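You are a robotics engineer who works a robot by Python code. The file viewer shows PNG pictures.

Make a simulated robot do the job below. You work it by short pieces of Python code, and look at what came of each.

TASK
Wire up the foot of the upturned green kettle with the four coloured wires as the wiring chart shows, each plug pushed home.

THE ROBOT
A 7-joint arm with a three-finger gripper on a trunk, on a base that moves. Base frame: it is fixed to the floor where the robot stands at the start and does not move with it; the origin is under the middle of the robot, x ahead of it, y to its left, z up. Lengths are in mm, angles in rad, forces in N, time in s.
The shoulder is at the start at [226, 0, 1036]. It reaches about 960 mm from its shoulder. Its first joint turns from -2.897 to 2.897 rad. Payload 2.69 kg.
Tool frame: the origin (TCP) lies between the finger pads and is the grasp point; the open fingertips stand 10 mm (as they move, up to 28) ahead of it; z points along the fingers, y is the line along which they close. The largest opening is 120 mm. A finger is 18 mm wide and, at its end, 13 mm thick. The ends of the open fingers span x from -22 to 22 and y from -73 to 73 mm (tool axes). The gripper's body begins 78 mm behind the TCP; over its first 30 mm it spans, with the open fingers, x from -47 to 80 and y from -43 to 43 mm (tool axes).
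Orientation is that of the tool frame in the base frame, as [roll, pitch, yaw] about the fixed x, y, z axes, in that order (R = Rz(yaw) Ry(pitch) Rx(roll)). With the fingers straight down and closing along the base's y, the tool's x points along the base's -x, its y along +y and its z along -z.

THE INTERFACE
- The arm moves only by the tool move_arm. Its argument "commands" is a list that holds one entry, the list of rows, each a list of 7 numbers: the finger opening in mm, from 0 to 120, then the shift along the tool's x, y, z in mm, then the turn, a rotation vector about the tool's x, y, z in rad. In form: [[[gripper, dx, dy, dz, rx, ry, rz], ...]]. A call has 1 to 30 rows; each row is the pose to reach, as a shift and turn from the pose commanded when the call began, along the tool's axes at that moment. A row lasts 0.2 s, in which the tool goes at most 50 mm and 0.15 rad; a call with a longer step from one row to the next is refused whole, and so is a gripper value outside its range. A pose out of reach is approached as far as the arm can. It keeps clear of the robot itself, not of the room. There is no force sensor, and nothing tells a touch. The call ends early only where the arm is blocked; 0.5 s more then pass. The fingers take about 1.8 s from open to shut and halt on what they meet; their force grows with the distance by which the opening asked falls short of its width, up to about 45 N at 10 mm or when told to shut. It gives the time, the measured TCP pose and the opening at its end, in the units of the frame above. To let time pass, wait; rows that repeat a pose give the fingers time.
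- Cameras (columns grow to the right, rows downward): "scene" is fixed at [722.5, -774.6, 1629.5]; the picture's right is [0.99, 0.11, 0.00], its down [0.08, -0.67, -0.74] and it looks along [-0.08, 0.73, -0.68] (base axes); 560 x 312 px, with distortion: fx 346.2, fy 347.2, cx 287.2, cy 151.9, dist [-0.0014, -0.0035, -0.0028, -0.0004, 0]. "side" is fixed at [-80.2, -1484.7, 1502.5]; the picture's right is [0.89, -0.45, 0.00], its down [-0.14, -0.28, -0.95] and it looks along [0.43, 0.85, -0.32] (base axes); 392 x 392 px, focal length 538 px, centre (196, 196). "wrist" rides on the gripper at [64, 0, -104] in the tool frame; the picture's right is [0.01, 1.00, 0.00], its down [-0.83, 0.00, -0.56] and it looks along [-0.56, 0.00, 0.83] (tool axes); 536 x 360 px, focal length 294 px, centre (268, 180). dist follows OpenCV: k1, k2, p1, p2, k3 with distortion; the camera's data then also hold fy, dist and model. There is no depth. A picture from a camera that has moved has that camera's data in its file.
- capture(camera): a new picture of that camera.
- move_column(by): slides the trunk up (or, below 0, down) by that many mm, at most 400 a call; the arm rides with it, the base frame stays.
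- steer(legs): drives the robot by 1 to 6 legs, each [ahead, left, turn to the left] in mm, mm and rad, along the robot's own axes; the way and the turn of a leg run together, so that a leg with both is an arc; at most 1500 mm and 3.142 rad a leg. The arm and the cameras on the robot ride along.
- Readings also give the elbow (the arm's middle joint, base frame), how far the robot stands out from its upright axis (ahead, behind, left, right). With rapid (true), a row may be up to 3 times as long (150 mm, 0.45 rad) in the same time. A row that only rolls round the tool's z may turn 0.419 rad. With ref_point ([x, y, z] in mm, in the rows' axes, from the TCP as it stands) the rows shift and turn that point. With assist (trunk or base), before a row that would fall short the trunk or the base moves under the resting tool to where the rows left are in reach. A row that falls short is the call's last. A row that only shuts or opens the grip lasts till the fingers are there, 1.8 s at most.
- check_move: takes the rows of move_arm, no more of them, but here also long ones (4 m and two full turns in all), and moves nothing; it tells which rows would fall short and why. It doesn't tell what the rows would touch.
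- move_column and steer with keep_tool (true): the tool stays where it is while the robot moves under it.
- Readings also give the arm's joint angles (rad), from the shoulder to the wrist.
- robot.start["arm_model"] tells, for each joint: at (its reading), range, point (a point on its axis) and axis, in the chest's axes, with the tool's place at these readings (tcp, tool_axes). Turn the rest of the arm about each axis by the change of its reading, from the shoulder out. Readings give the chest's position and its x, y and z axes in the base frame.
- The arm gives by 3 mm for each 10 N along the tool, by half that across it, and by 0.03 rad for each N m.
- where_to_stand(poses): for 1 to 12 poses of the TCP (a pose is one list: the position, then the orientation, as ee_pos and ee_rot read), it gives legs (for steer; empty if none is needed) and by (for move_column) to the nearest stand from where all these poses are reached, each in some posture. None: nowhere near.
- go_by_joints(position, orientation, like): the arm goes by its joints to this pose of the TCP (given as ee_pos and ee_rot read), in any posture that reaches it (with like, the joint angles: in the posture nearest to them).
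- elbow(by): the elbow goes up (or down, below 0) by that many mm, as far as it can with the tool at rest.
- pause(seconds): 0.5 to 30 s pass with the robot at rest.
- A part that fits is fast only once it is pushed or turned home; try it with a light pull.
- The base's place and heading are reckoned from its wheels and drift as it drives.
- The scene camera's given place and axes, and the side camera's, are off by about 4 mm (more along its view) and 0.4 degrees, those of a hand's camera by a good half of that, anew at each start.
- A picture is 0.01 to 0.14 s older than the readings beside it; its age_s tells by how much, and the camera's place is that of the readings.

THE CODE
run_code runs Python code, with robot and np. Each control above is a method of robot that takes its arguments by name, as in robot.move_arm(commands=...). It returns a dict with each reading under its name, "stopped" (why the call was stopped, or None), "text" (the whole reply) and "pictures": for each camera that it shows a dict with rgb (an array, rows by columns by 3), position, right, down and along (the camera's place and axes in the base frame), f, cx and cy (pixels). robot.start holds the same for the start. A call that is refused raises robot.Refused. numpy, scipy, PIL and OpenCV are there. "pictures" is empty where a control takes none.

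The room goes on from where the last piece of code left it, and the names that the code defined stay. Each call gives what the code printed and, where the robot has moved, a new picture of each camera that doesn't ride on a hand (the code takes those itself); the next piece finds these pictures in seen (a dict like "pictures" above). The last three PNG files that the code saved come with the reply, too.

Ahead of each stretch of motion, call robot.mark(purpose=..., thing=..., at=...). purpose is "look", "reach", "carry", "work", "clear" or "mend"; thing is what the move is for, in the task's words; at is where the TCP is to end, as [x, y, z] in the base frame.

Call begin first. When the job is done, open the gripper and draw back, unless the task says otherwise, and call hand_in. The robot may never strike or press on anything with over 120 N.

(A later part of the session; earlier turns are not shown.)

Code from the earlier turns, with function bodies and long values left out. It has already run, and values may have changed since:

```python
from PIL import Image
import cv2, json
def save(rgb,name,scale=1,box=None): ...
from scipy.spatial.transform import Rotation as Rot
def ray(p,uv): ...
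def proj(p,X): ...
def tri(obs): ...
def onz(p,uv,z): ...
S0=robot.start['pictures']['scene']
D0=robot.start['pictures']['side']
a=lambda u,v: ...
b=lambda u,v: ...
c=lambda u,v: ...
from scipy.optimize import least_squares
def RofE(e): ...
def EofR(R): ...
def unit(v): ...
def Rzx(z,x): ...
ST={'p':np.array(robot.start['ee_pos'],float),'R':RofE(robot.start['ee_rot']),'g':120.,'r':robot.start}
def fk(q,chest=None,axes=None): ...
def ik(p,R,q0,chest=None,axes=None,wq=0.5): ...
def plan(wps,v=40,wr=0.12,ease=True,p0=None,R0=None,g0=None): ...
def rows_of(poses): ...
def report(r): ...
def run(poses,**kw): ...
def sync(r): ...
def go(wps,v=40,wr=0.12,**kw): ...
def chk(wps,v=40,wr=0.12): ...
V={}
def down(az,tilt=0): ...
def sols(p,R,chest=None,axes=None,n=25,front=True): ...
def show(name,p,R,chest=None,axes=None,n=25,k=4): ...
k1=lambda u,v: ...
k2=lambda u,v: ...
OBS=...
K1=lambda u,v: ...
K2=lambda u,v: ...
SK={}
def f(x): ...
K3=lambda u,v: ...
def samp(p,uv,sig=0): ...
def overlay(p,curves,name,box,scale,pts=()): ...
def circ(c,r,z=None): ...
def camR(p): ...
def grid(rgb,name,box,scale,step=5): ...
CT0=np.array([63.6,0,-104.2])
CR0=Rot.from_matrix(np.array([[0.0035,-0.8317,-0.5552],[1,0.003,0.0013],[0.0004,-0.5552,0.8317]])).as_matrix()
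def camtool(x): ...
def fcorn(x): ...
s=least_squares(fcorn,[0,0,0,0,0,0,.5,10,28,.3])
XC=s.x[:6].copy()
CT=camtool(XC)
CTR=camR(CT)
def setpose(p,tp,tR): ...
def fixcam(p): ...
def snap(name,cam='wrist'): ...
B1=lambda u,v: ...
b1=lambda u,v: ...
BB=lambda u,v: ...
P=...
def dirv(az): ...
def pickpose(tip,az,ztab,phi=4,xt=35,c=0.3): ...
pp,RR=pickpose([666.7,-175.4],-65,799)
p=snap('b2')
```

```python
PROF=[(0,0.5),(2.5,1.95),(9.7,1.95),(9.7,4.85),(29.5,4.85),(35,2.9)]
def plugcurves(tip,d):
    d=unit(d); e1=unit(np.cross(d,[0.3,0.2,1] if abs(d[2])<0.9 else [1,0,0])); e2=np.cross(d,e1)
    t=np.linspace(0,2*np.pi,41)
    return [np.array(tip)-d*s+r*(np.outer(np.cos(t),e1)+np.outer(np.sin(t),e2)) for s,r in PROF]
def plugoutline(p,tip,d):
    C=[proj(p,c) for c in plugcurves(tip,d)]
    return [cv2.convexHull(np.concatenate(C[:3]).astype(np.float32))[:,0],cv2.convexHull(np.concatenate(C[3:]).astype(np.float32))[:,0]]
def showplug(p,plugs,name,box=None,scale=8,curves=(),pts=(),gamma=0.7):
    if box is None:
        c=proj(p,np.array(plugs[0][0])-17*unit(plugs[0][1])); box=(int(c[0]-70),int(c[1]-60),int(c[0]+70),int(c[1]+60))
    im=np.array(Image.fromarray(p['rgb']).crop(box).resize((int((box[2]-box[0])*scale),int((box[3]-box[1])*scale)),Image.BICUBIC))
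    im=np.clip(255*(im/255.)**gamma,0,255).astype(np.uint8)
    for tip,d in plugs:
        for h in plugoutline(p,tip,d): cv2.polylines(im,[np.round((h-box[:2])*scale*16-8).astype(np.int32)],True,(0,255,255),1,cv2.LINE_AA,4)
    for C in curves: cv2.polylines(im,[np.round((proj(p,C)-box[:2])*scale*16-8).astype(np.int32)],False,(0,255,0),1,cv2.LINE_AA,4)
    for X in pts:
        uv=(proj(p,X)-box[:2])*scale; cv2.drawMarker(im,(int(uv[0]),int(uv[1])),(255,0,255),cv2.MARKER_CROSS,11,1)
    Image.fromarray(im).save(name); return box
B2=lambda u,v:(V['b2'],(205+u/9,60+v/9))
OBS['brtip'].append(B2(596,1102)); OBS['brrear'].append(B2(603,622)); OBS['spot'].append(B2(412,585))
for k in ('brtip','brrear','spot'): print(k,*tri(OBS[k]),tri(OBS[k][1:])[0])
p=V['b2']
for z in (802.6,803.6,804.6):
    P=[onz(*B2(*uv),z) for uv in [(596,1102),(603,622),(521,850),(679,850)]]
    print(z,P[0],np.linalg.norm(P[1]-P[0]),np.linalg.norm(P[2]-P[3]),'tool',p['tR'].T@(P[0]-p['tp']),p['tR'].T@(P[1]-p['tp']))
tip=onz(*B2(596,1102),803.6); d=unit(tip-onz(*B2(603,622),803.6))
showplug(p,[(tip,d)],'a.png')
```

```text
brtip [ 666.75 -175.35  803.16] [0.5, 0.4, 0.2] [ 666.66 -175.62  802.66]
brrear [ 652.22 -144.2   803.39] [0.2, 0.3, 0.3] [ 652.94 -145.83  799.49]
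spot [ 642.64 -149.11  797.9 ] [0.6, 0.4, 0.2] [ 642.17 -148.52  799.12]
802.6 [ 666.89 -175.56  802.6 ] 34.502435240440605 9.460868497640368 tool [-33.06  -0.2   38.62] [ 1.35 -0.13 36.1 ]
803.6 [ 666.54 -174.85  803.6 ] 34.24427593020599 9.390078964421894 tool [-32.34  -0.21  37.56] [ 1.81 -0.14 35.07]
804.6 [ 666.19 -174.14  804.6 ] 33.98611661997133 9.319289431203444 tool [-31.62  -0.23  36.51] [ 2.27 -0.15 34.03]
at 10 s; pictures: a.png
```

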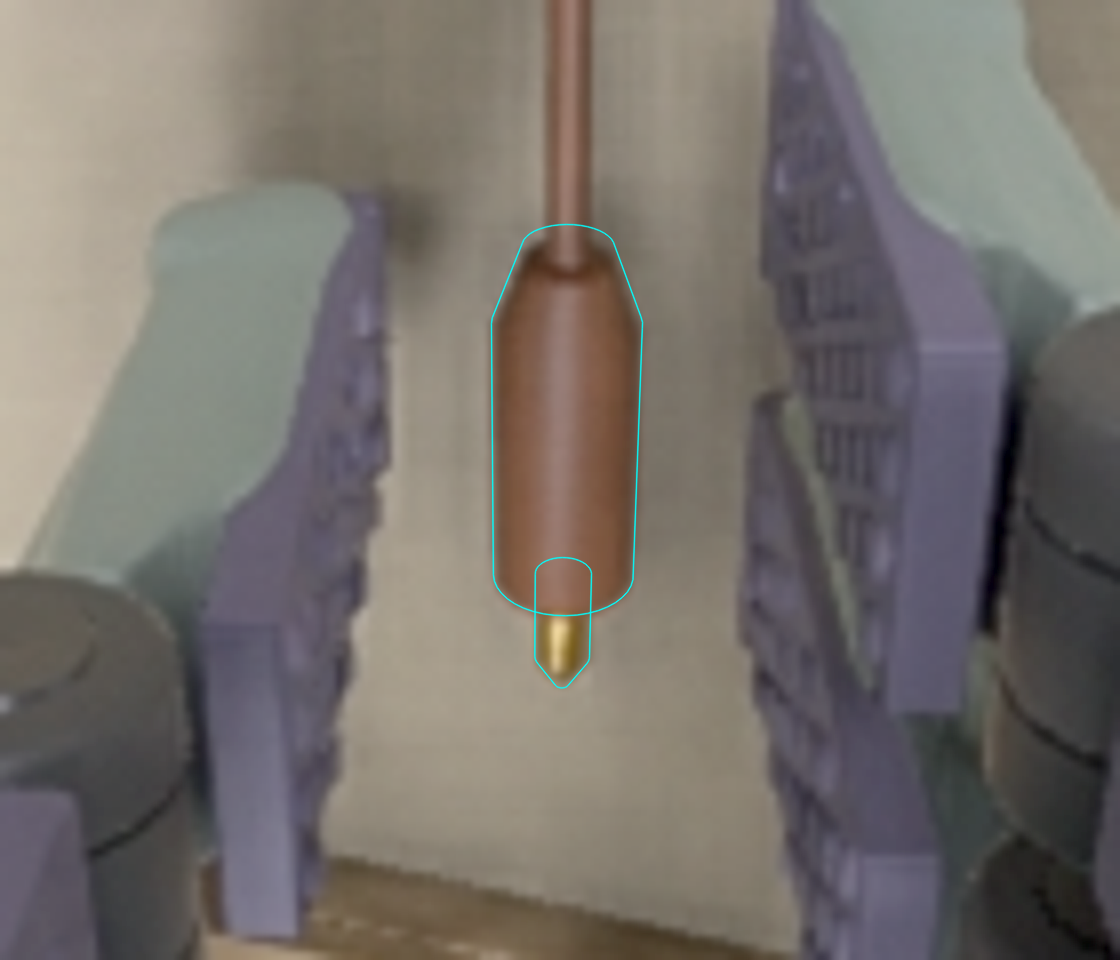

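```python
pt=ST['p']+[0,0,-11.0]-dirv(-65)*1.5+ST['R'][:,1]*(-0.2)
ps=plan([(pt,None,17)],v=6,ease=False)
ps+= [(pt,ST['R'],17),(pt,ST['R'],3)]
run(ps)
p=snap('b3'); grid(p['rgb'],'a.png',(205,60,345,190),9); print(p['tp']-ST['p'])
```

```text
t 10.9 pos [ 649.2 -141.2  829.1] err [-1.12 -0.45 -0.47] roterr(mrad) [ 0.43 -3.75 -3.88] g 9.3 stopped None
  q [1.319, 1.775, -1.621, 2.046, -1.48, 1.45, -1.286] elbow [348.3, -331.5, 1108.4] chest [125.0, -0.4, 1035.9]
[-1.34 -0.65 -0.34]
at 11 s; pictures: scene, side, a.png
```

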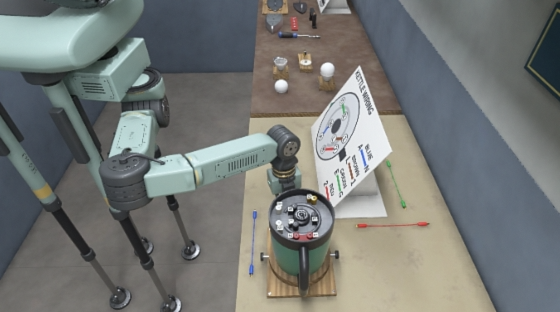

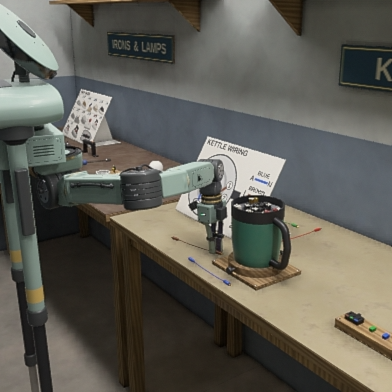

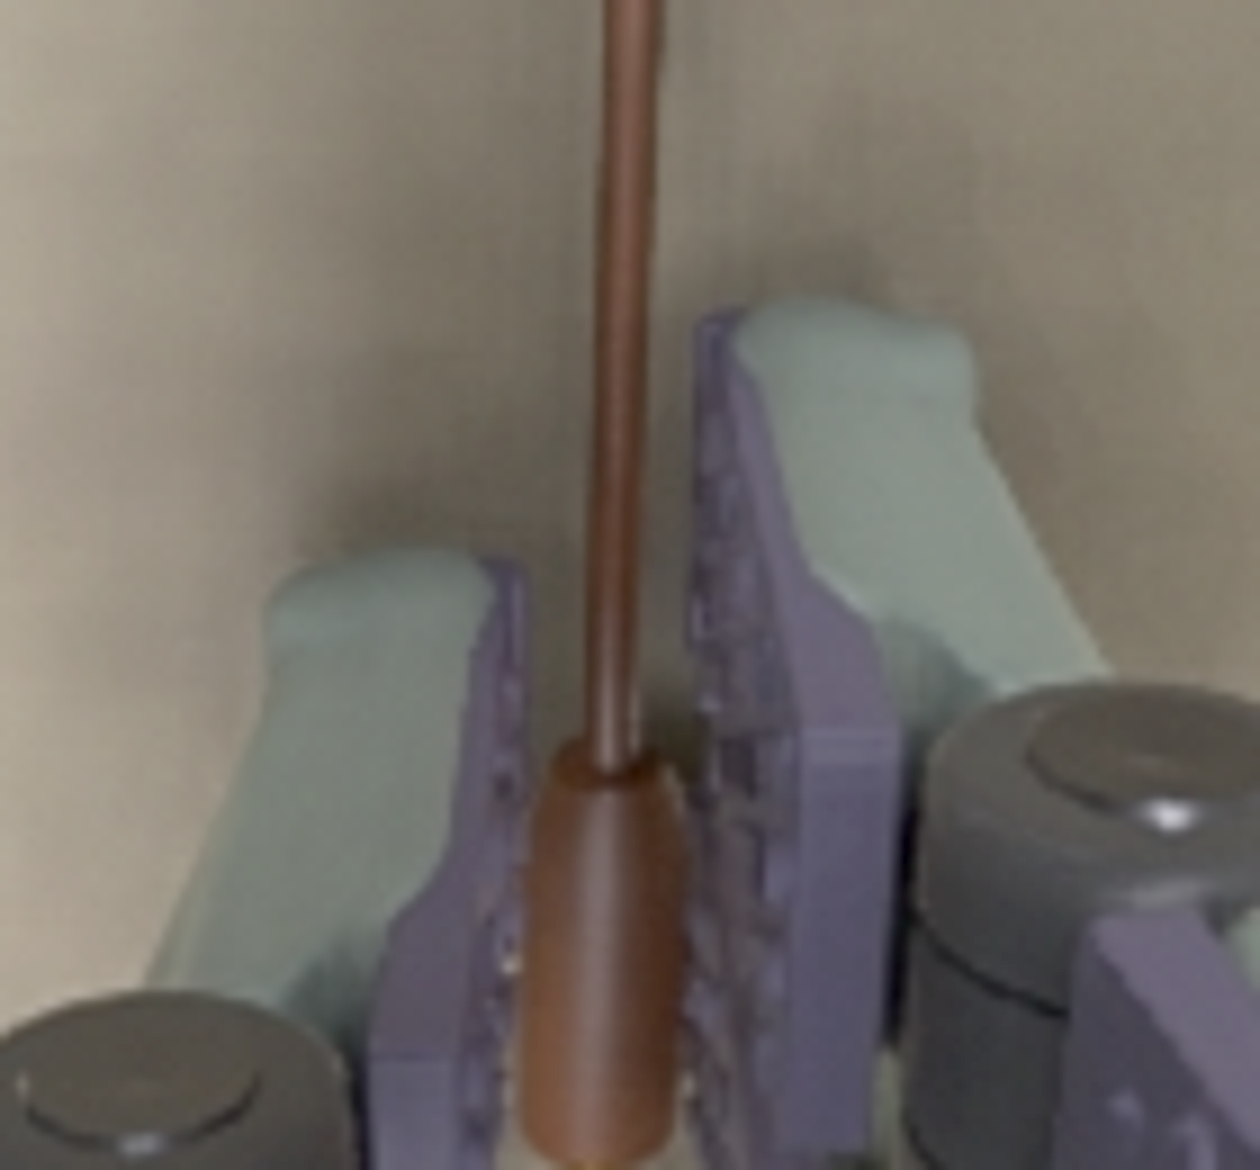

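```python
robot.mark(purpose='carry',thing='brown wire',at=[615,-150,1020])
go([(ST['p']+[-3,5,40],None,None),((615,-150,1020),None,None)],v=30)
p=snap('b4'); grid(p['rgb'],'a.png',(0,0,536,360),2.2)
s=snap('b4s','scene'); d=snap('b4d','side')
grid(s['rgb'],'b.png',(220,90,360,260),6); grid(d['rgb'],'c.png',(150,140,310,300),6)
```

```text
t 13.2 pos [ 611.7 -150.6 1019.9] err [-3.3 -0.6 -0.1] roterr(mrad) [-2.22 -2.78 -2.02] g 9.3 stopped None
  q [1.447, 1.981, -1.227, 1.965, -1.129, 1.714, -1.389] elbow [298.0, -320.0, 1192.0] chest [125.0, -0.4, 1035.9]
at 14 s; pictures: scene, side, a.png, b.png, c.png
```

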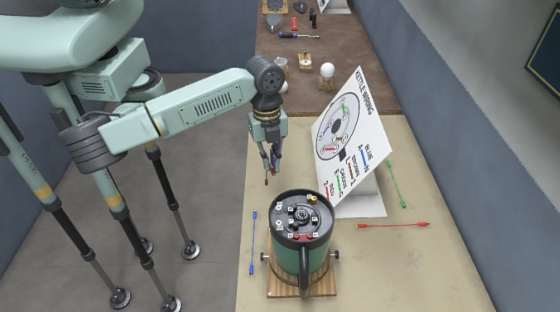

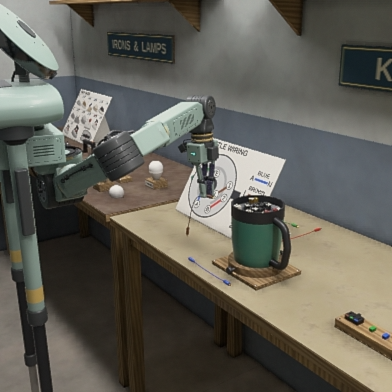

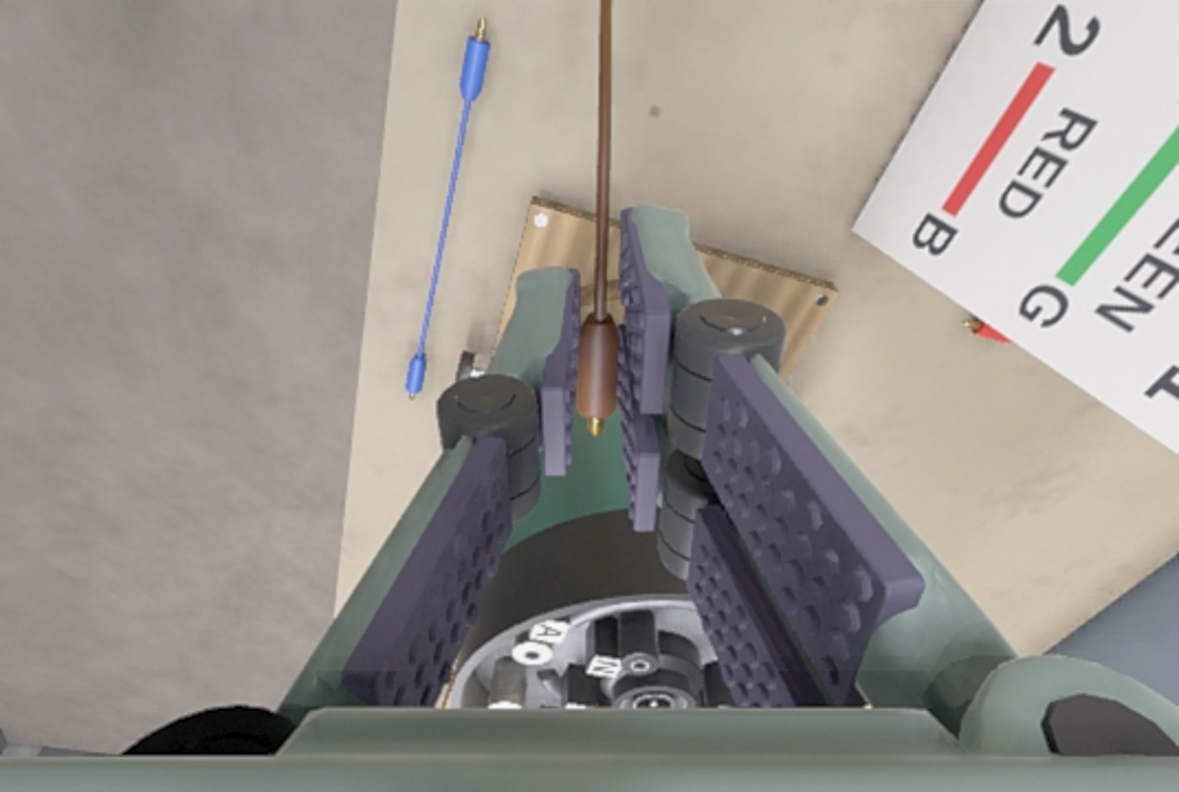

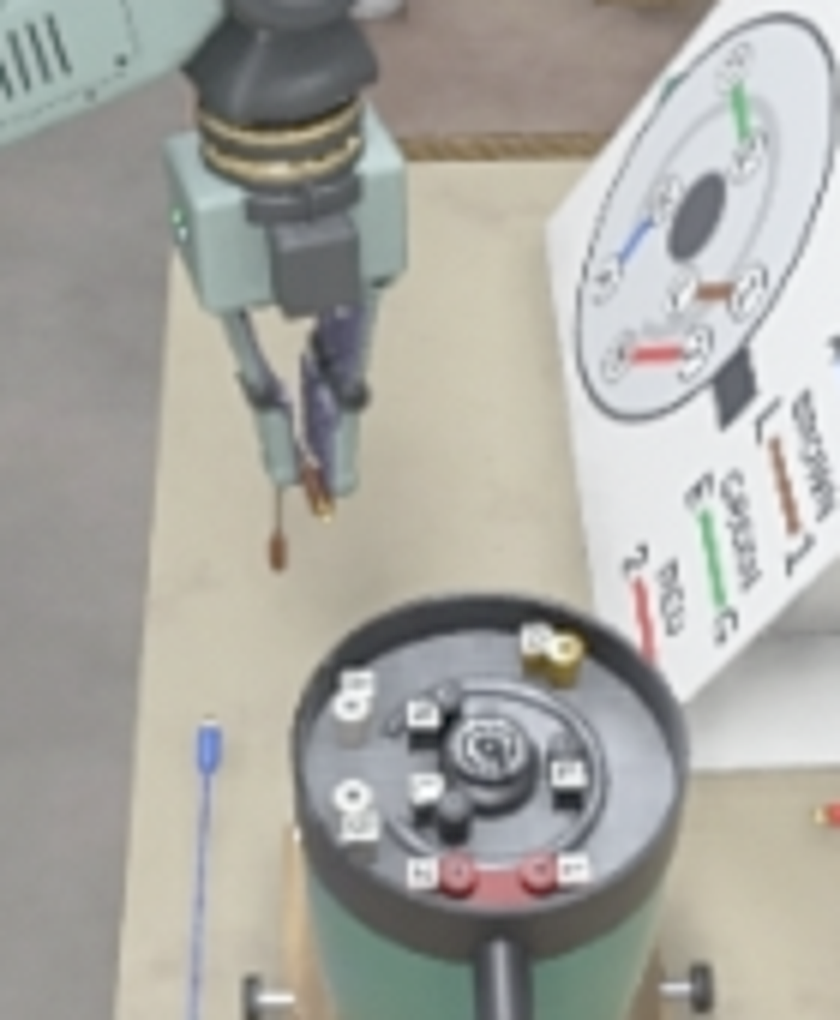

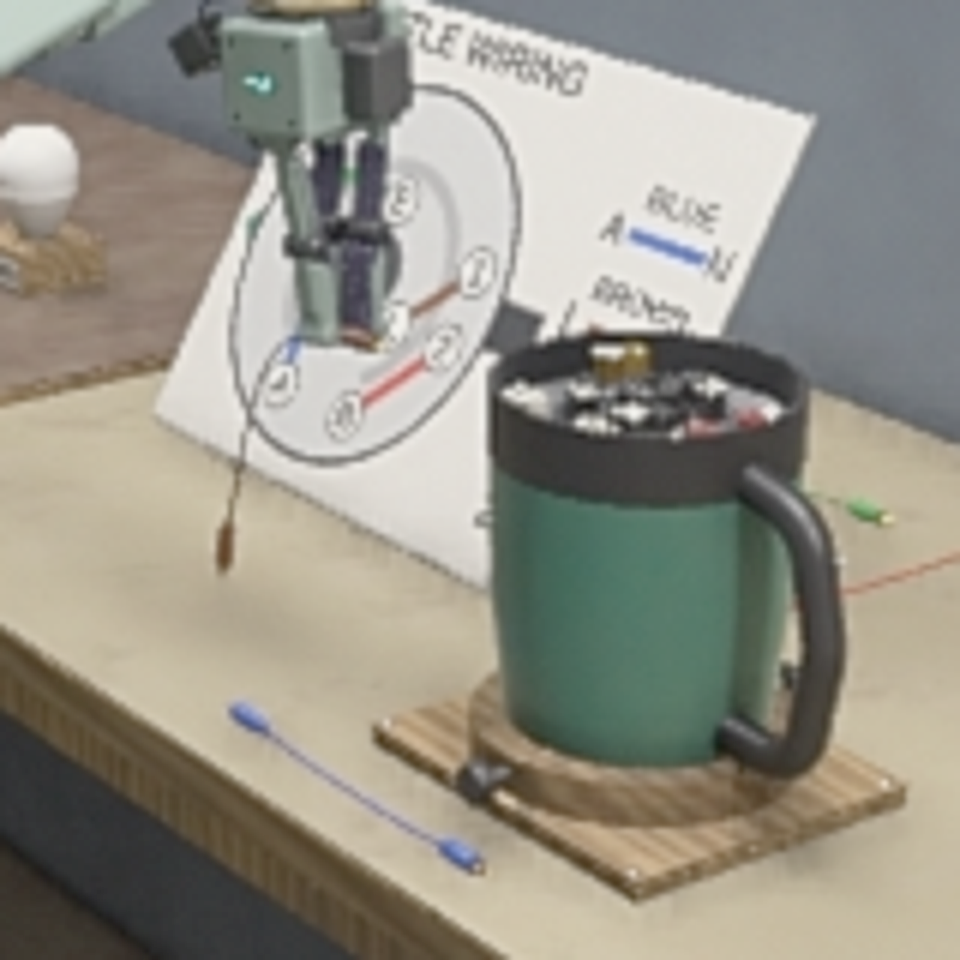

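```python
sb=lambda u,v:(V['b4s'],(220+u/6,90+v/6)); db=lambda u,v:(V['b4d'],(150+u/6,140+v/6))
print('held tip',*tri([sb(325,519),db(378,345)]))
print('free body',*tri([sb(277,551),db(225,545)]))
p=V['b4']; print('tool',p['tp'], 'tip pred',p['tp']+p['tR']@[-34.8,0,26.5])
# wire lies in the tool's x-z plane
def onplane(p,uv,P0,n):
    o,d=ray(p,uv); return o+d*((P0-o)@n)/(d@n)
held=tri([sb(325,519),db(378,345)])[0]; n=p['tR'][:,1]
for uv in [(378,345),(335,342),(300,342),(268,370),(248,425),(238,480),(229,520),(221,575)]:
    X=onplane(*db(*uv),held,n); print(uv,(X-held)@dirv(115),X[2]-held[2])
grid(V['b4d']['rgb'],'a.png',(175,180,225,245),16)
grid(p['rgb'],'b.png',(235,120,310,215),12)
```

```text
held tip [ 623.8  -191.58 1004.16] [0.1, 0.1]
free body [584.69 -97.79 875.03] [2.3, 2.3]
tool [ 612.23 -151.5  1020.08] tip pred [ 627.73 -184.72  996.22]
(378, 345) 0.05610482557843056 0.02799531423283952
(335, 342) 26.057147896023647 -3.9032034930692134
(300, 342) 47.6316320153585 -8.428995652723529
(268, 370) 67.73502503171738 -27.307040915758193
(248, 425) 80.63021143922774 -59.293315414191625
(238, 480) 87.27852477660072 -90.43127576054019
(229, 520) 93.32148563621044 -113.6962702312793
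(221, 575) 98.85263076098482 -145.44153107662044
at 14 s; pictures: a.png, b.png
```

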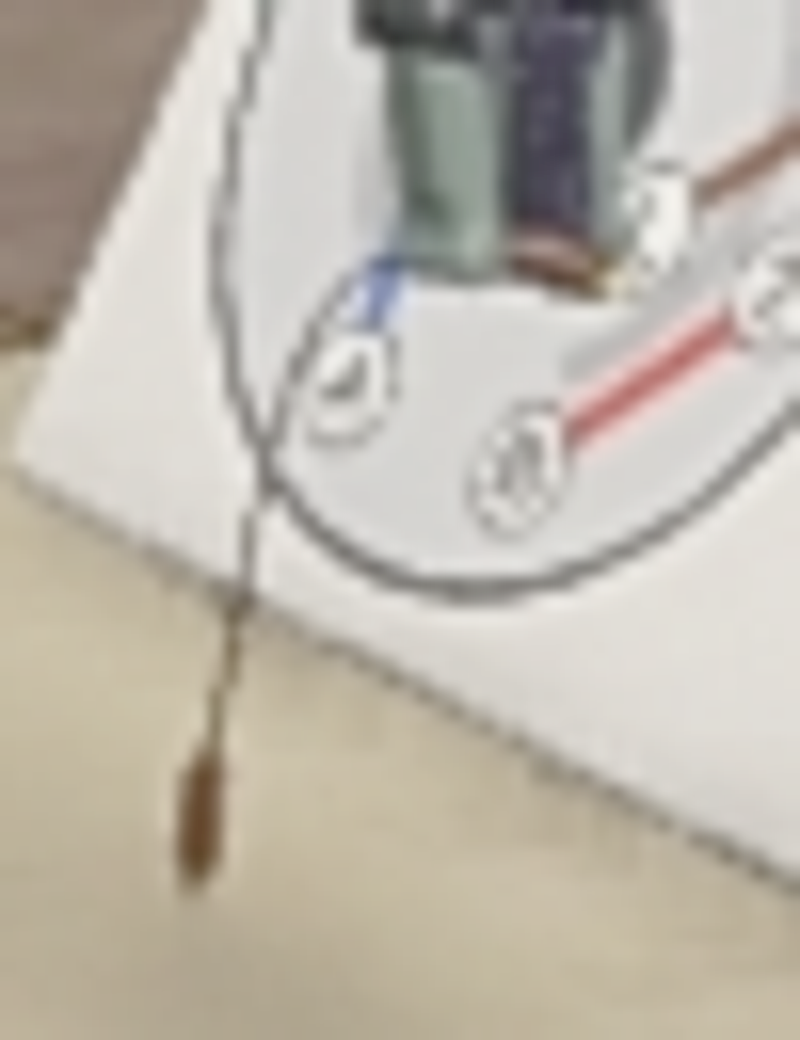

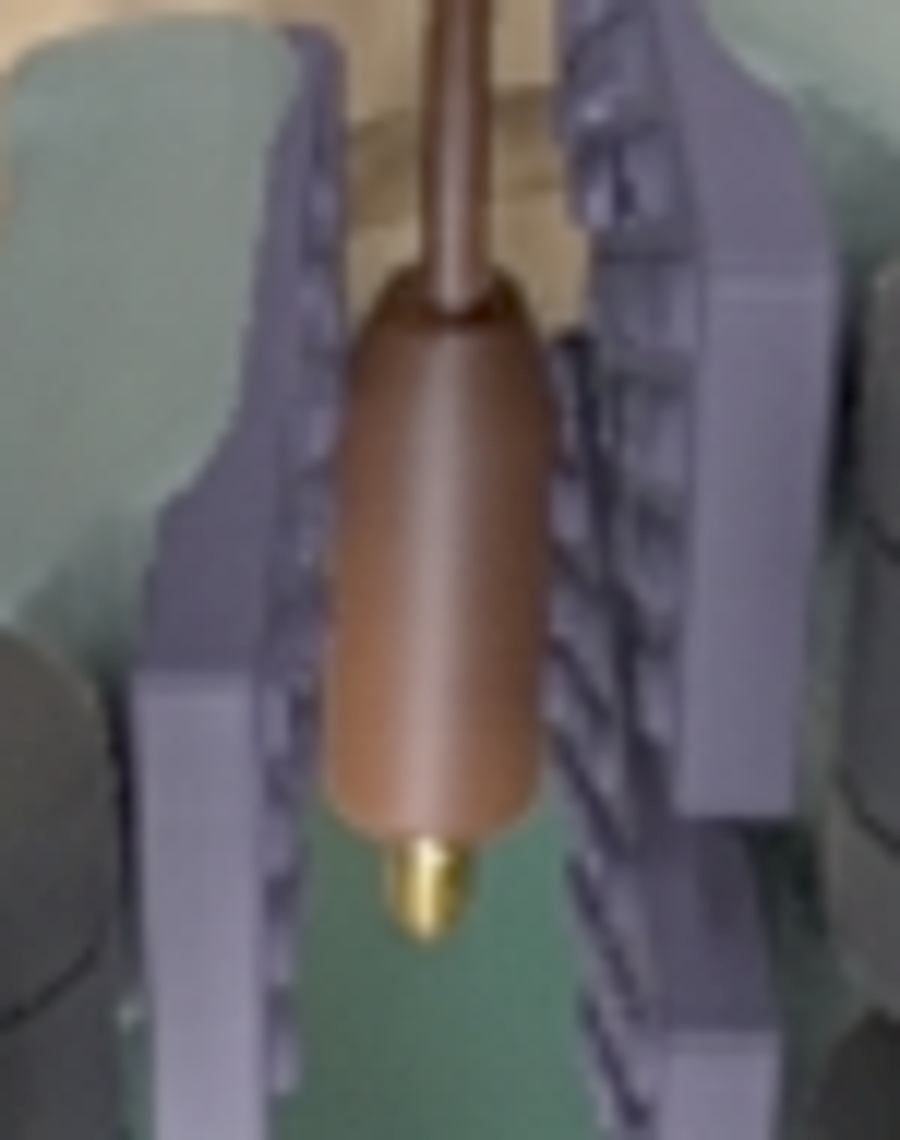

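```python
PROF=[(0,0.4),(2.3,1.9),(9.7,1.9),(9.7,4.75),(29.3,4.75),(34.3,2.9)]
def intool(p):
    q=dict(CT); q['rgb']=p['rgb']; return q
q=intool(V['b4']); u4=lambda u,v:np.array([235+u/12,120+v/12])
def f(x):
    tip=x[:3]; d=unit([-1,x[3],x[4]])
    return np.r_[(proj(q,tip)-u4(428,938))/0.4,(proj(q,tip-34.3*d)-u4(457,297))/0.4,(x[4]-0.07)/0.01,((tip-28*d)[2]-25.2)/0.7]
s=least_squares(f,[-35,0,27,0,0.07]); print(s.x,s.fun)
HELD=(s.x[:3].copy(),unit([-1,s.x[3],s.x[4]]))
showplug(q,[HELD],'a.png',(235,120,310,215),12)
# rim again with corrected cameras
C0=(SK['N']+SK['L']+SK['E'])/3; res=[]
for z in np.arange(996,1008,0.25):
    for r in np.arange(72,78,0.25):
        sc=0
        for k in ('k1','k2'):
            a_=samp(V[k],proj(V[k],circ(C0,r-0.4,z))); b_=samp(V[k],proj(V[k],circ(C0,r+0.4,z)))
            sc+=np.sqrt(np.abs(a_-b_).sum(1)).mean()
        res.append((sc,z,r))
res.sort(reverse=True); print(C0,np.array(res[:4]))
def horiz(theta,phi=4,roll=0):
    R=down(theta+180,phi-90)
    return R@Rot.from_rotvec([0,0,np.radians(roll)]).as_matrix()
def track(poses,q=None,chest=None,axes=None,every=3):
    q=np.array(ST['r']['joint angles']) if q is None else q
    for i,(p,R,g) in enumerate(poses):
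        q,e=ik(p,R,q,chest,axes)
        if i%every==0 or i==len(poses)-1 or e>1: print(i,np.round(q,2).tolist(),'err %.1f'%e,'elb',np.round(fk(q,chest,axes)[2][3]))
    return q
for t in (60,70):
    R=horiz(t); p=SK['L']+[0,0,30]-R@HELD[0]
    print(t,p); track(plan([((560,-300,1090),horiz(t+10,45),None),(p,R,None)]))
```

```text
[-35.93  -0.56  27.3   -0.03   0.07] [-0.    0.21  0.   -0.16  0.2   0.13]
[ 704.37 -295.93  997.57] [[  18.   1000.75   75.  ]
 [  17.97 1001.     75.  ]
 [  17.7  1001.25   74.75]
 [  17.68 1001.     74.75]]
60 [ 681.68 -344.48 1065.53]
0 [1.45, 1.97, -1.23, 1.94, -1.11, 1.72, -1.39] err 0.0 elb [ 297. -321. 1187.]
3 [1.57, 1.89, -1.18, 1.82, -0.97, 1.74, -1.36] err 0.0 elb [ 259. -338. 1160.]
6 [1.66, 1.81, -1.16, 1.67, -0.83, 1.76, -1.3] err 0.0 elb [ 225. -349. 1133.]
9 [1.74, 1.74, -1.15, 1.52, -0.68, 1.77, -1.2] err 0.0 elb [ 198. -353. 1110.]
12 [1.68, 1.6, -1.16, 1.36, -0.58, 1.7, -1.19] err 0.0 elb [ 218. -361. 1061.]
15 [1.57, 1.44, -1.14, 1.19, -0.49, 1.6, -1.24] err 0.0 elb [ 257. -359. 1004.]
17 [1.52, 1.39, -1.13, 1.13, -0.45, 1.56, -1.26] err 0.0 elb [ 274. -355.  985.]
70 [ 685.63 -346.21 1065.53]
0 [1.45, 1.97, -1.23, 1.94, -1.11, 1.72, -1.4] err 0.0 elb [ 297. -321. 1187.]
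3 [1.56, 1.88, -1.19, 1.78, -0.95, 1.77, -1.41] err 0.0 elb [ 262. -339. 1157.]
6 [1.63, 1.8, -1.17, 1.58, -0.79, 1.84, -1.38] err 0.0 elb [ 235. -350. 1129.]
9 [1.67, 1.73, -1.18, 1.38, -0.62, 1.89, -1.31] err 0.0 elb [ 223. -356. 1105.]
12 [1.53, 1.59, -1.19, 1.13, -0.51, 1.85, -1.32] err 0.0 elb [ 271. -359. 1055.]
15 [1.39, 1.47, -1.16, 0.89, -0.4, 1.81, -1.34] err 0.0 elb [ 321. -348. 1014.]
16 [1.37, 1.46, -1.15, 0.86, -0.38, 1.81, -1.34] err 0.0 elb [ 328. -346. 1010.]
at 14 s; pictures: a.png
```

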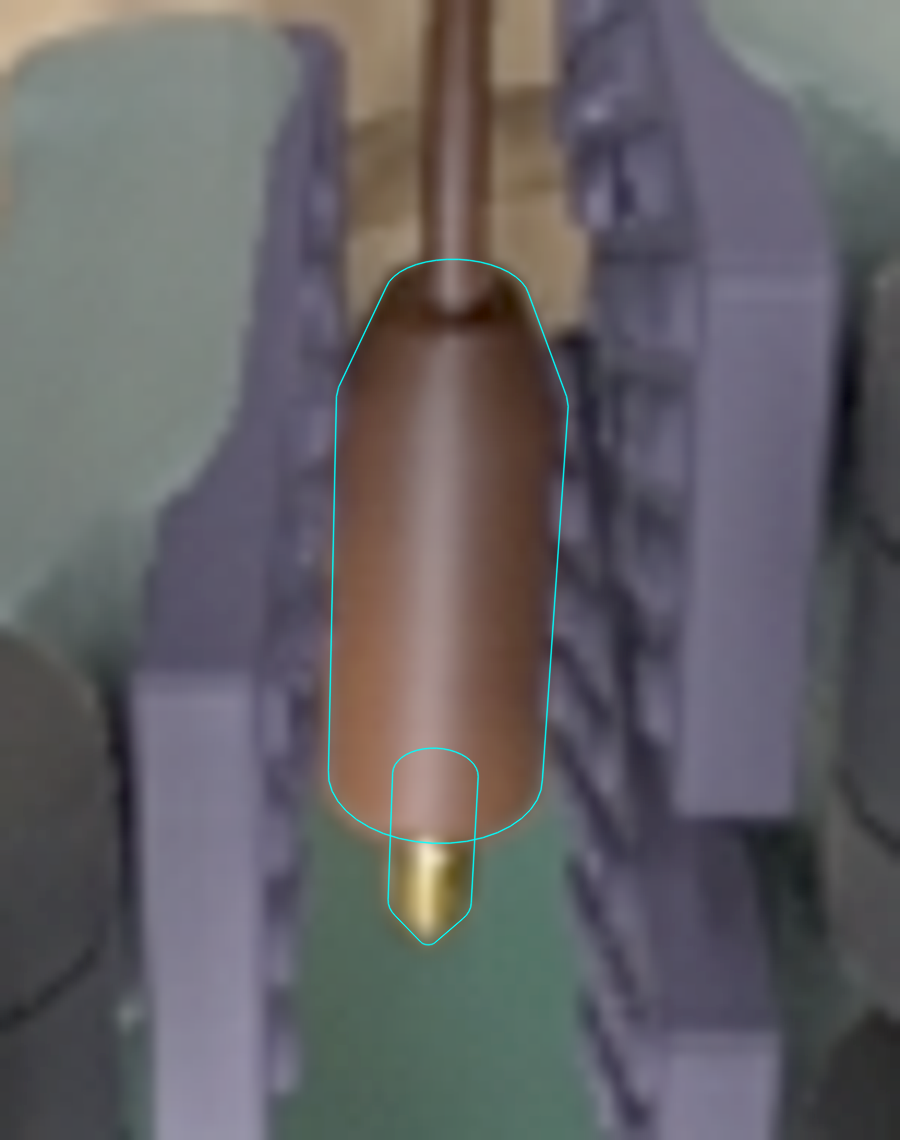

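```python
def lean(R,az,ang):
    ax=np.cross([0,0,1],dirv(az)); return Rot.from_rotvec(ax*np.radians(ang)).as_matrix()@R
def upright(R,d):
    """smallest turn of R that points the held plug (d, tool axes) straight down"""
    v=R@d; ax=np.cross(v,[0,0,-1.]); s=np.linalg.norm(ax)
    return R if s<1e-9 else Rot.from_rotvec(ax/s*np.arctan2(s,-v[2])).as_matrix()@R
RL=upright(horiz(70),HELD[1])
R2=lean(RL,200,16); p2=SK['L']+[-8,-4,42]-R2@HELD[0]
R1=lean(horiz(72),178,45); p1=np.array([585,-290,1085])
wps=[(p1,R1,None),(p2,R2,None)]
ps=plan(wps,v=35,wr=0.11)
for p,R,g in ps[::2]+ps[-1:]:
    r=-R@HELD[1]; print(np.round(p),'rear az %.0f tilt %.0f'%(np.degrees(np.arctan2(r[1],r[0]))%360,np.degrees(np.arccos(r[2]))),'z',R[:,2],'body',np.round(p+R@[-47,0,-80]))
track(ps); chk(wps)
```

```text
[ 614. -153. 1021.] rear az 114 tilt 88 z [ 0.04 -0.03 -1.  ] body [ 631. -193. 1103.]
[ 611. -168. 1028.] rear az 115 tilt 80 z [ 0.09  0.15 -0.98] body [ 624. -222. 1102.]
[ 608. -185. 1036.] rear az 117 tilt 71 z [ 0.15  0.35 -0.92] body [ 617. -253. 1098.]
[ 604. -202. 1044.] rear az 122 tilt 62 z [ 0.2   0.54 -0.82] body [ 611. -282. 1091.]
[ 600. -219. 1052.] rear az 128 tilt 54 z [ 0.24  0.69 -0.68] body [ 605. -307. 1082.]
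[ 597. -236. 1060.] rear az 137 tilt 48 z [ 0.27  0.82 -0.51] body [ 601. -328. 1072.]
[ 593. -253. 1068.] rear az 149 tilt 44 z [ 0.28  0.91 -0.31] body [ 598. -346. 1061.]
[ 589. -270. 1076.] rear az 163 tilt 42 z [ 0.29  0.95 -0.1 ] body [ 596. -359. 1050.]
[ 586. -287. 1084.] rear az 177 tilt 43 z [0.28 0.95 0.11] body [ 595. -369. 1041.]
[ 614. -312. 1080.] rear az 182 tilt 34 z [0.3  0.94 0.14] body [ 616. -390. 1030.]
[ 649. -339. 1075.] rear az 190 tilt 22 z [0.33 0.94 0.12] body [ 640. -414. 1021.]
[ 668. -353. 1072.] rear az 200 tilt 16 z [0.34 0.93 0.11] body [ 653. -427. 1018.]
[ 668. -353. 1072.] rear az 200 tilt 16 z [0.34 0.93 0.11] body [ 653. -427. 1018.]
0 [1.45, 1.96, -1.22, 1.95, -1.12, 1.71, -1.41] err 0.0 elb [ 297. -322. 1184.]
3 [1.56, 1.8, -1.14, 1.88, -1.02, 1.67, -1.54] err 0.0 elb [ 261. -348. 1131.]
6 [1.62, 1.62, -1.08, 1.78, -0.9, 1.67, -1.66] err 0.0 elb [ 238. -360. 1071.]
9 [1.64, 1.46, -1.04, 1.66, -0.76, 1.68, -1.75] err 0.0 elb [ 229. -361. 1015.]
12 [1.64, 1.32, -1.0, 1.54, -0.61, 1.69, -1.8] err 0.0 elb [ 231. -355.  965.]
15 [1.62, 1.19, -0.96, 1.45, -0.45, 1.69, -1.82] err 0.0 elb [ 238. -343.  920.]
18 [1.55, 1.2, -0.98, 1.27, -0.36, 1.7, -1.72] err 0.0 elb [ 262. -343.  925.]
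21 [1.42, 1.33, -1.04, 0.96, -0.34, 1.78, -1.55] err 0.0 elb [ 309. -346.  968.]
22 [1.4, 1.35, -1.05, 0.91, -0.33, 1.8, -1.53] err 0.0 elb [ 317. -345.  974.]
every row is in reach
at 15 s; pictures: scene, side
```

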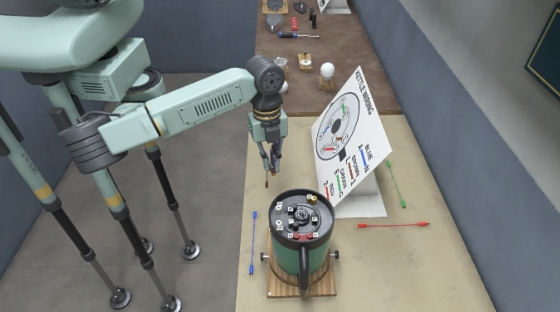

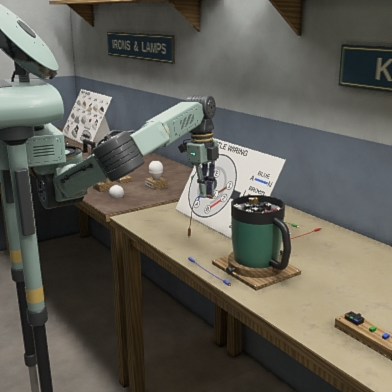

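```python
robot.mark(purpose='carry',thing='brown wire, first plug to socket L',at=[float(x) for x in SK['L']+[0,0,-9.7]-RL@HELD[0]])
run(ps)
def views(n,box=(0,0,536,360),sc=2.2,sbox=(230,160,350,280),dbox=(190,150,310,270)):
    p=snap(n); grid(p['rgb'],'a.png',box,sc)
    s=snap(n+'s','scene'); d=snap(n+'d','side')
    grid(s['rgb'],'b.png',sbox,7); grid(d['rgb'],'c.png',dbox,7); return p
p=views('c1')
```

```text
t 20.1 pos [ 666.6 -354.8 1072.4] err [-0.94 -1.64  0.74] roterr(mrad) [-2.24 -1.5   1.5 ] g 9.3 stopped None
  q [1.389, 1.344, -1.028, 0.895, -0.351, 1.815, -1.522] elbow [321.4, -343.6, 972.3] chest [126.0, -0.4, 1037.6]
at 20 s; pictures: scene, side, a.png, b.png, c.png
```

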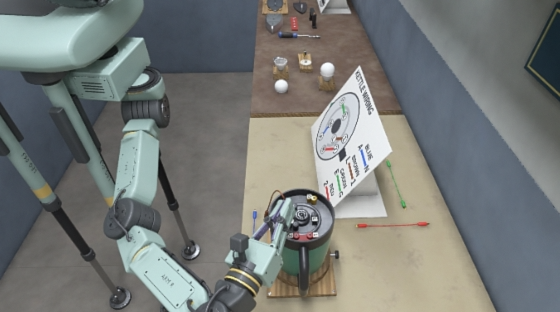

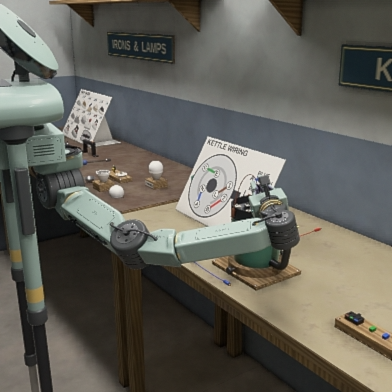

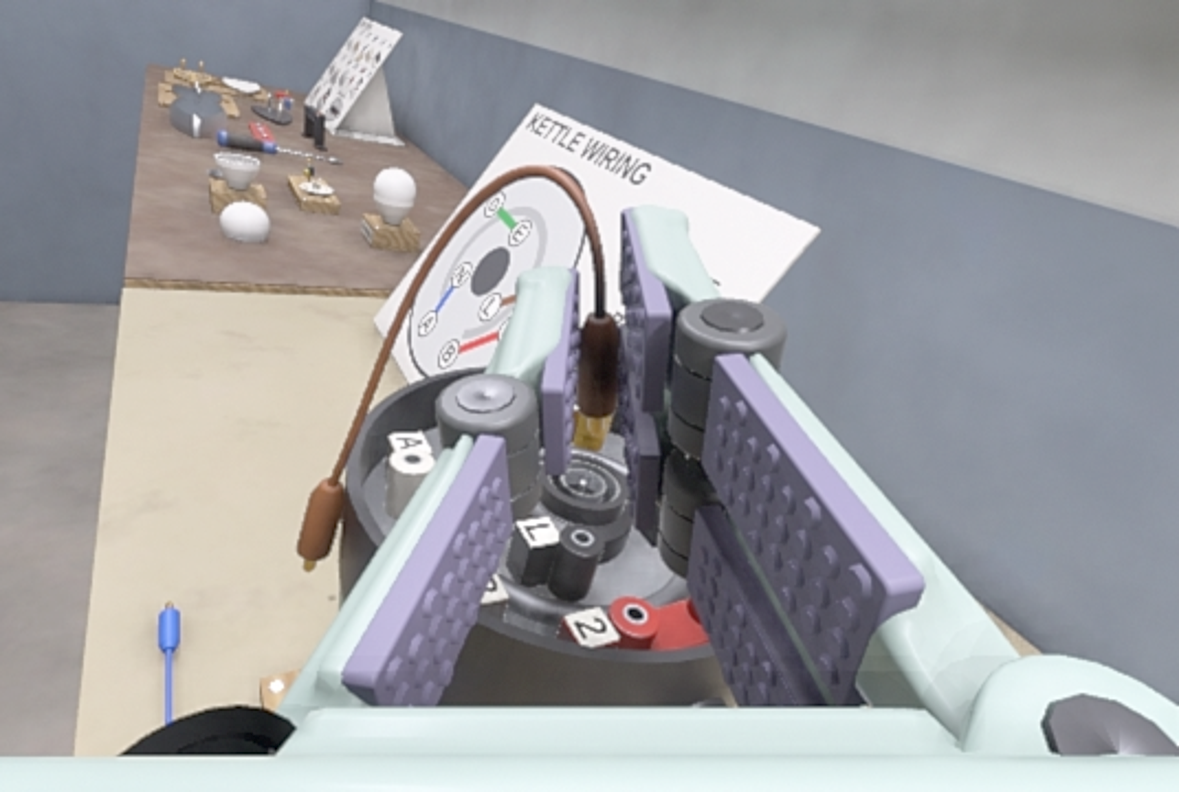

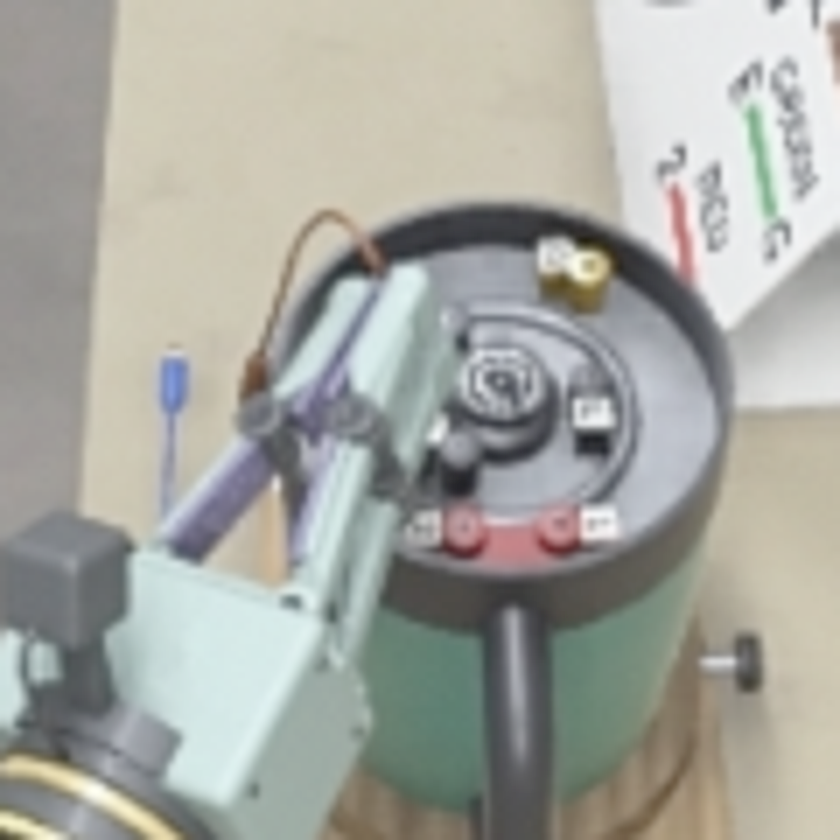

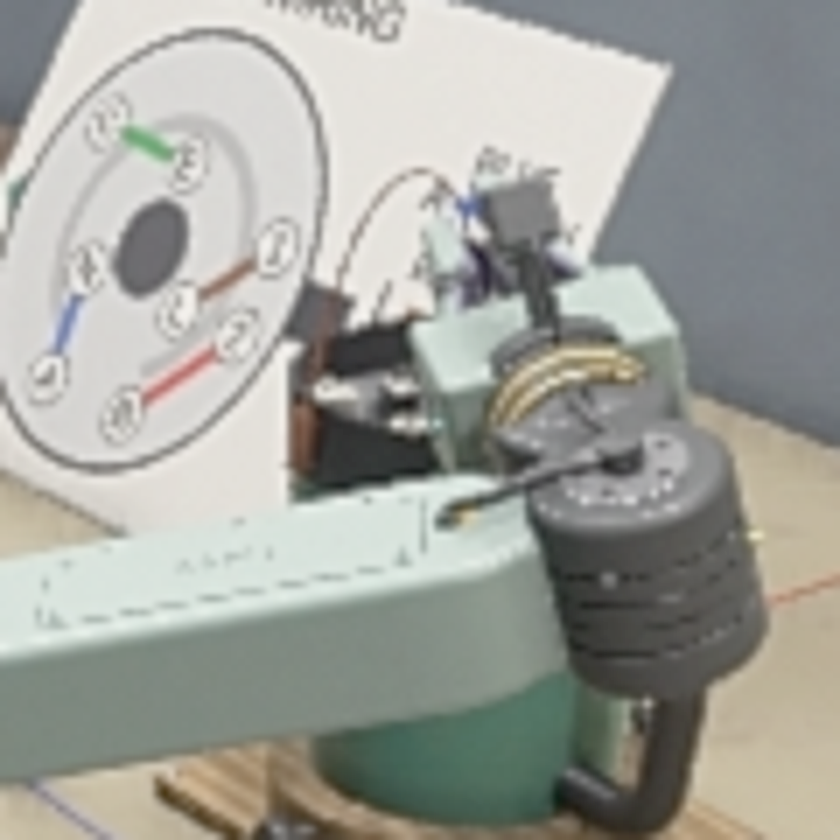

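```python
p=V['c1']; w_=lambda u,v:(p,(u/2.2,v/2.2)); s_=lambda u,v:(V['c1s'],(230+u/7,160+v/7)); d_=lambda u,v:(V['c1d'],(190+u/7,150+v/7))
print('free rear',*tri([w_(331,484),s_(259,355)]),*tri([w_(331,484),d_(308,420)]))
# offsets of the fixed cameras at the kettle
print('scene resid',[proj(S0,SK[k])-np.array(a(*uv)[1]) for k,uv in {'G':(420,742),'A':(243,790),'B':(243,862),'2':(331,927),'1':(399,926)}.items()])
print('side resid',proj(D0,SK['G'])-np.array(b(530,393)[1]))
def heldworld(p): return (p['tp']+p['tR']@HELD[0],p['tR']@HELD[1])
showplug(p,[heldworld(p)],'a.png',(160,170,320,300),8,curves=[circ(SK[k],2.0) for k in SK]+[circ(SK[k],6.5) for k in SK])
```

```text
free rear [ 624.42 -302.01 1007.93] [1.4, 1.4] [ 627.03 -301.53 1003.38] [2.8, 2.8]
scene resid [array([1.7, 0.2]), array([1.43, 0.3 ]), array([1.72, 0.92]), array([1.77, 0.65]), array([1.92, 0.59])]
side resid [-1.85  1.09]
at 20 s; pictures: a.png
```

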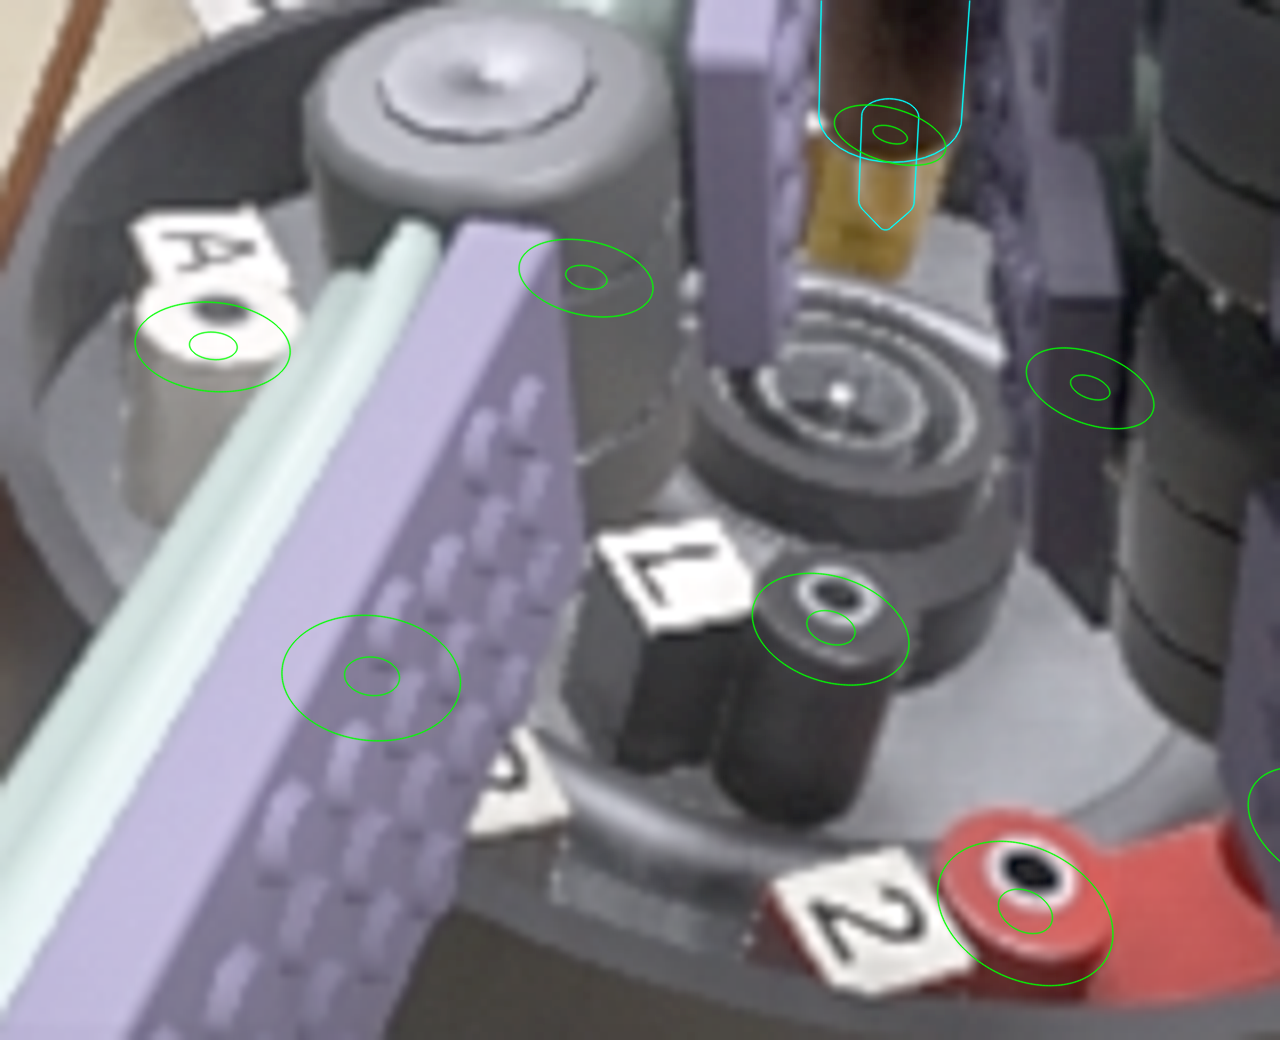

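```python
C1=lambda u,v:(V['c1'],(160+u/8,170+v/8))
OBS['A'].append(C1(221,310)); OBS['L'].append(C1(839,595)); OBS['2'].append(C1(1030,872)); OBS['ctr']=[K1(650,656),K2(683,625),C1(841,393)]
XF=np.r_[XC,0.04,9.93,27.34,0.2]
LM={}
def bundle(keys=None,verbose=True):
    global XC,CT,CTR,XF
    keys=keys or [k for k in OBS if k in 'ABNLEG21' and len(k)==1]+['ctr','brtip','spot','screw1']+EXTRA
    pics=[]
    for k in keys:
        for p,uv in OBS[k]:
            if not any(p is q for q in pics): pics.append(p)
    X0=np.array([tri(OBS[k])[0] for k in keys]); n=len(pics)
    idx=[[next(i for i,q in enumerate(pics) if q is p) for p,uv in OBS[k]] for k in keys]
    sk=[i for i,k in enumerate(keys) if len(k)==1]
    def unpack(x):
        c=camtool(x[:6]); cR=camR(c); cams=[]
        for i,p in enumerate(pics):
            d=x[10+6*i:16+6*i]; tp=p['prior'][0]+d[:3]; tR=Rot.from_rotvec(d[3:]/1000).as_matrix()@p['prior'][1]
            R=tR@cR; cams.append({'position':tp+tR@c['position'],'right':R[:,0],'down':R[:,1],'along':R[:,2],'f':294.4,'cx':268.,'cy':180.,'tp':tp,'tR':tR})
        return cams,x[10+6*n:].reshape(-1,3)
    def f(x):
        cams,X=unpack(x); r=[fcorn(x[:10])]
        for i,p in enumerate(pics):
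            d=x[10+6*i:16+6*i]; r.append(d[:3]/p.get('sp',0.7)); r.append(d[3:]/p.get('sr',2.0))
        for j,k in enumerate(keys):
            sg=0.25 if (len(k)==1 or k=='ctr') else 0.6
            for i,(p,uv) in zip(idx[j],OBS[k]): r.append((proj(cams[i],X[j])-uv)/sg)
        r.append((X[sk,2]-X[sk,2].mean())/0.05)
        return np.concatenate(r)
    s=least_squares(f,np.r_[XF,np.zeros(6*n),X0.ravel()],x_scale='jac')
    cams,X=unpack(s.x); XF=s.x[:10].copy(); XC=s.x[:6].copy(); CT=camtool(XC); CTR=camR(CT)
    for k,p in V.items():
        if 'prior' in p: setpose(p,*p['prior'])
    for p,c in zip(pics,cams): setpose(p,c['tp'],c['tR'])
    for j,k in enumerate(keys):
        LM[k]=X[j]
        if len(k)==1: SK[k]=X[j]
    if verbose:
        print('cost',s.cost,'cam',XF[:3],XF[3:6]*1000,XF[6:])
        for i,p in enumerate(pics): print([k for k in V if V[k] is p],s.x[10+6*i:16+6*i])
        for j,k in enumerate(keys): print(k,X[j],[round(float(np.linalg.norm(proj(p,X[j])-uv)),1) for p,uv in OBS[k]])
EXTRA=[]
bundle()
p=snap('c1b'); print(np.abs(p['rgb'].astype(int)-V['c1']['rgb'])[200:270,120:170].mean())
```

```text
cost 8.579291994378515 cam [-0.87 -2.    1.26] [1.94 0.61 0.47] [ 0.08  9.54 26.94  0.19]
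['k1'] [ 0.08 -0.39  0.47  0.08 -0.1   0.07]
['k2'] [0.05 0.73 0.16 0.06 0.77 0.61]
['c1'] [-0.59 -0.24 -0.76 -0.46  0.51  0.28]
['b1'] [ 0.35 -0.01  0.04 -0.03 -0.16  0.27]
['b2'] [ 0.11 -0.09  0.1  -0.06 -0.07 -0.09]
A [ 649.82 -281.96  999.12] [0.2, 0.2, 0.0]
B [ 655.89 -323.18  999.12] [0.0, 0.0]
N [ 685.99 -272.67  999.13] [0.1, 0.1]
L [ 693.34 -322.15  999.14] [0.2, 0.1, 0.1]
E [ 732.42 -291.19  999.12] [0.1, 0.1]
G [ 729.35 -244.72  999.13] [0.0, 0.0]
2 [ 697.43 -351.63  999.13] [0.1, 0.1, 0.1]
1 [ 726.21 -347.16  999.12] [0.1, 0.1]
ctr [ 703.83 -295.18  998.71] [0.1, 0.1, 0.0]
brtip [ 666.51 -174.83  804.39] [0.1, 0.2, 0.2]
spot [ 642.43 -148.71  799.26] [0.2, 0.1, 0.1]
screw1 [ 613.48 -214.99  811.01] [0.2, 0.2, 0.1]
9.907428571428571
at 20 s; pictures: none, as the robot has not moved
```

```python
p=V['b3']; print('tip in tool at the pick',p['tR'].T@(LM['brtip']-p['tp']),'R corner z',(p['tp']+p['tR']@[22,0,27.4])[2])
def fitheld(p,tipuv,rearuv,pitch=0.07,z0=24.9,sz=0.5):
    q=intool(p)
    def f(x):
        tip=x[:3]; d=unit([-1,x[3],x[4]])
        return np.r_[(proj(q,tip)-tipuv)/0.4,(proj(q,tip-34.3*d)-rearuv)/0.4,(x[4]-pitch)/0.01,((tip-28*d)[2]-z0)/sz]
    s=least_squares(f,[-35,0,27,0,0.07]); print('held',s.x,s.fun)
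    return (s.x[:3].copy(),unit([-1,s.x[3],s.x[4]]))
HELD=fitheld(V['b4'],u4(428,938),u4(457,297))
RL=upright(horiz(70),HELD[1])
off=V['c1']['tp']-ST['p']; print('offset',off)
pL=SK['L']+[0,0,4.5]-RL@HELD[0]-off*0.7
go([(pL+[0,0,10],lean(RL,200,3),None),(pL,RL,None)],v=12,wr=0.06)
p=snap('c2'); print(p['tp']-ST['p'],heldworld(p),SK['L'])
showplug(p,[heldworld(p)],'a.png',(230,150,310,240),12,curves=[circ(SK[k],2.0) for k in SK]+[circ(SK[k],6.5) for k in SK])
grid(p['rgb'],'b.png',(100,50,420,330),4)
```

```text
tip in tool at the pick [-35.85   1.77  27.44] R corner z 800.3417862552305
held [-35.97  -0.55  26.94  -0.03   0.07] [-0.    0.18  0.   -0.14  0.17  0.08]
offset [-1.61 -1.92 -0.11]
t 21.8 pos [ 684.6 -342.5 1042.3] err [-1.17  1.01  0.78] roterr(mrad) [1.29 0.64 1.55] g 9.3 stopped None
  q [1.389, 1.422, -1.161, 0.895, -0.403, 1.798, -1.389] elbow [322.2, -344.5, 994.1] chest [124.9, -0.3, 1034.3]
[-1.06  0.92  1.65] (array([ 693.36, -319.83, 1005.39]), array([-0.,  0., -1.])) [ 693.34 -322.15  999.14]
at 22 s; pictures: scene, side, a.png, b.png
```

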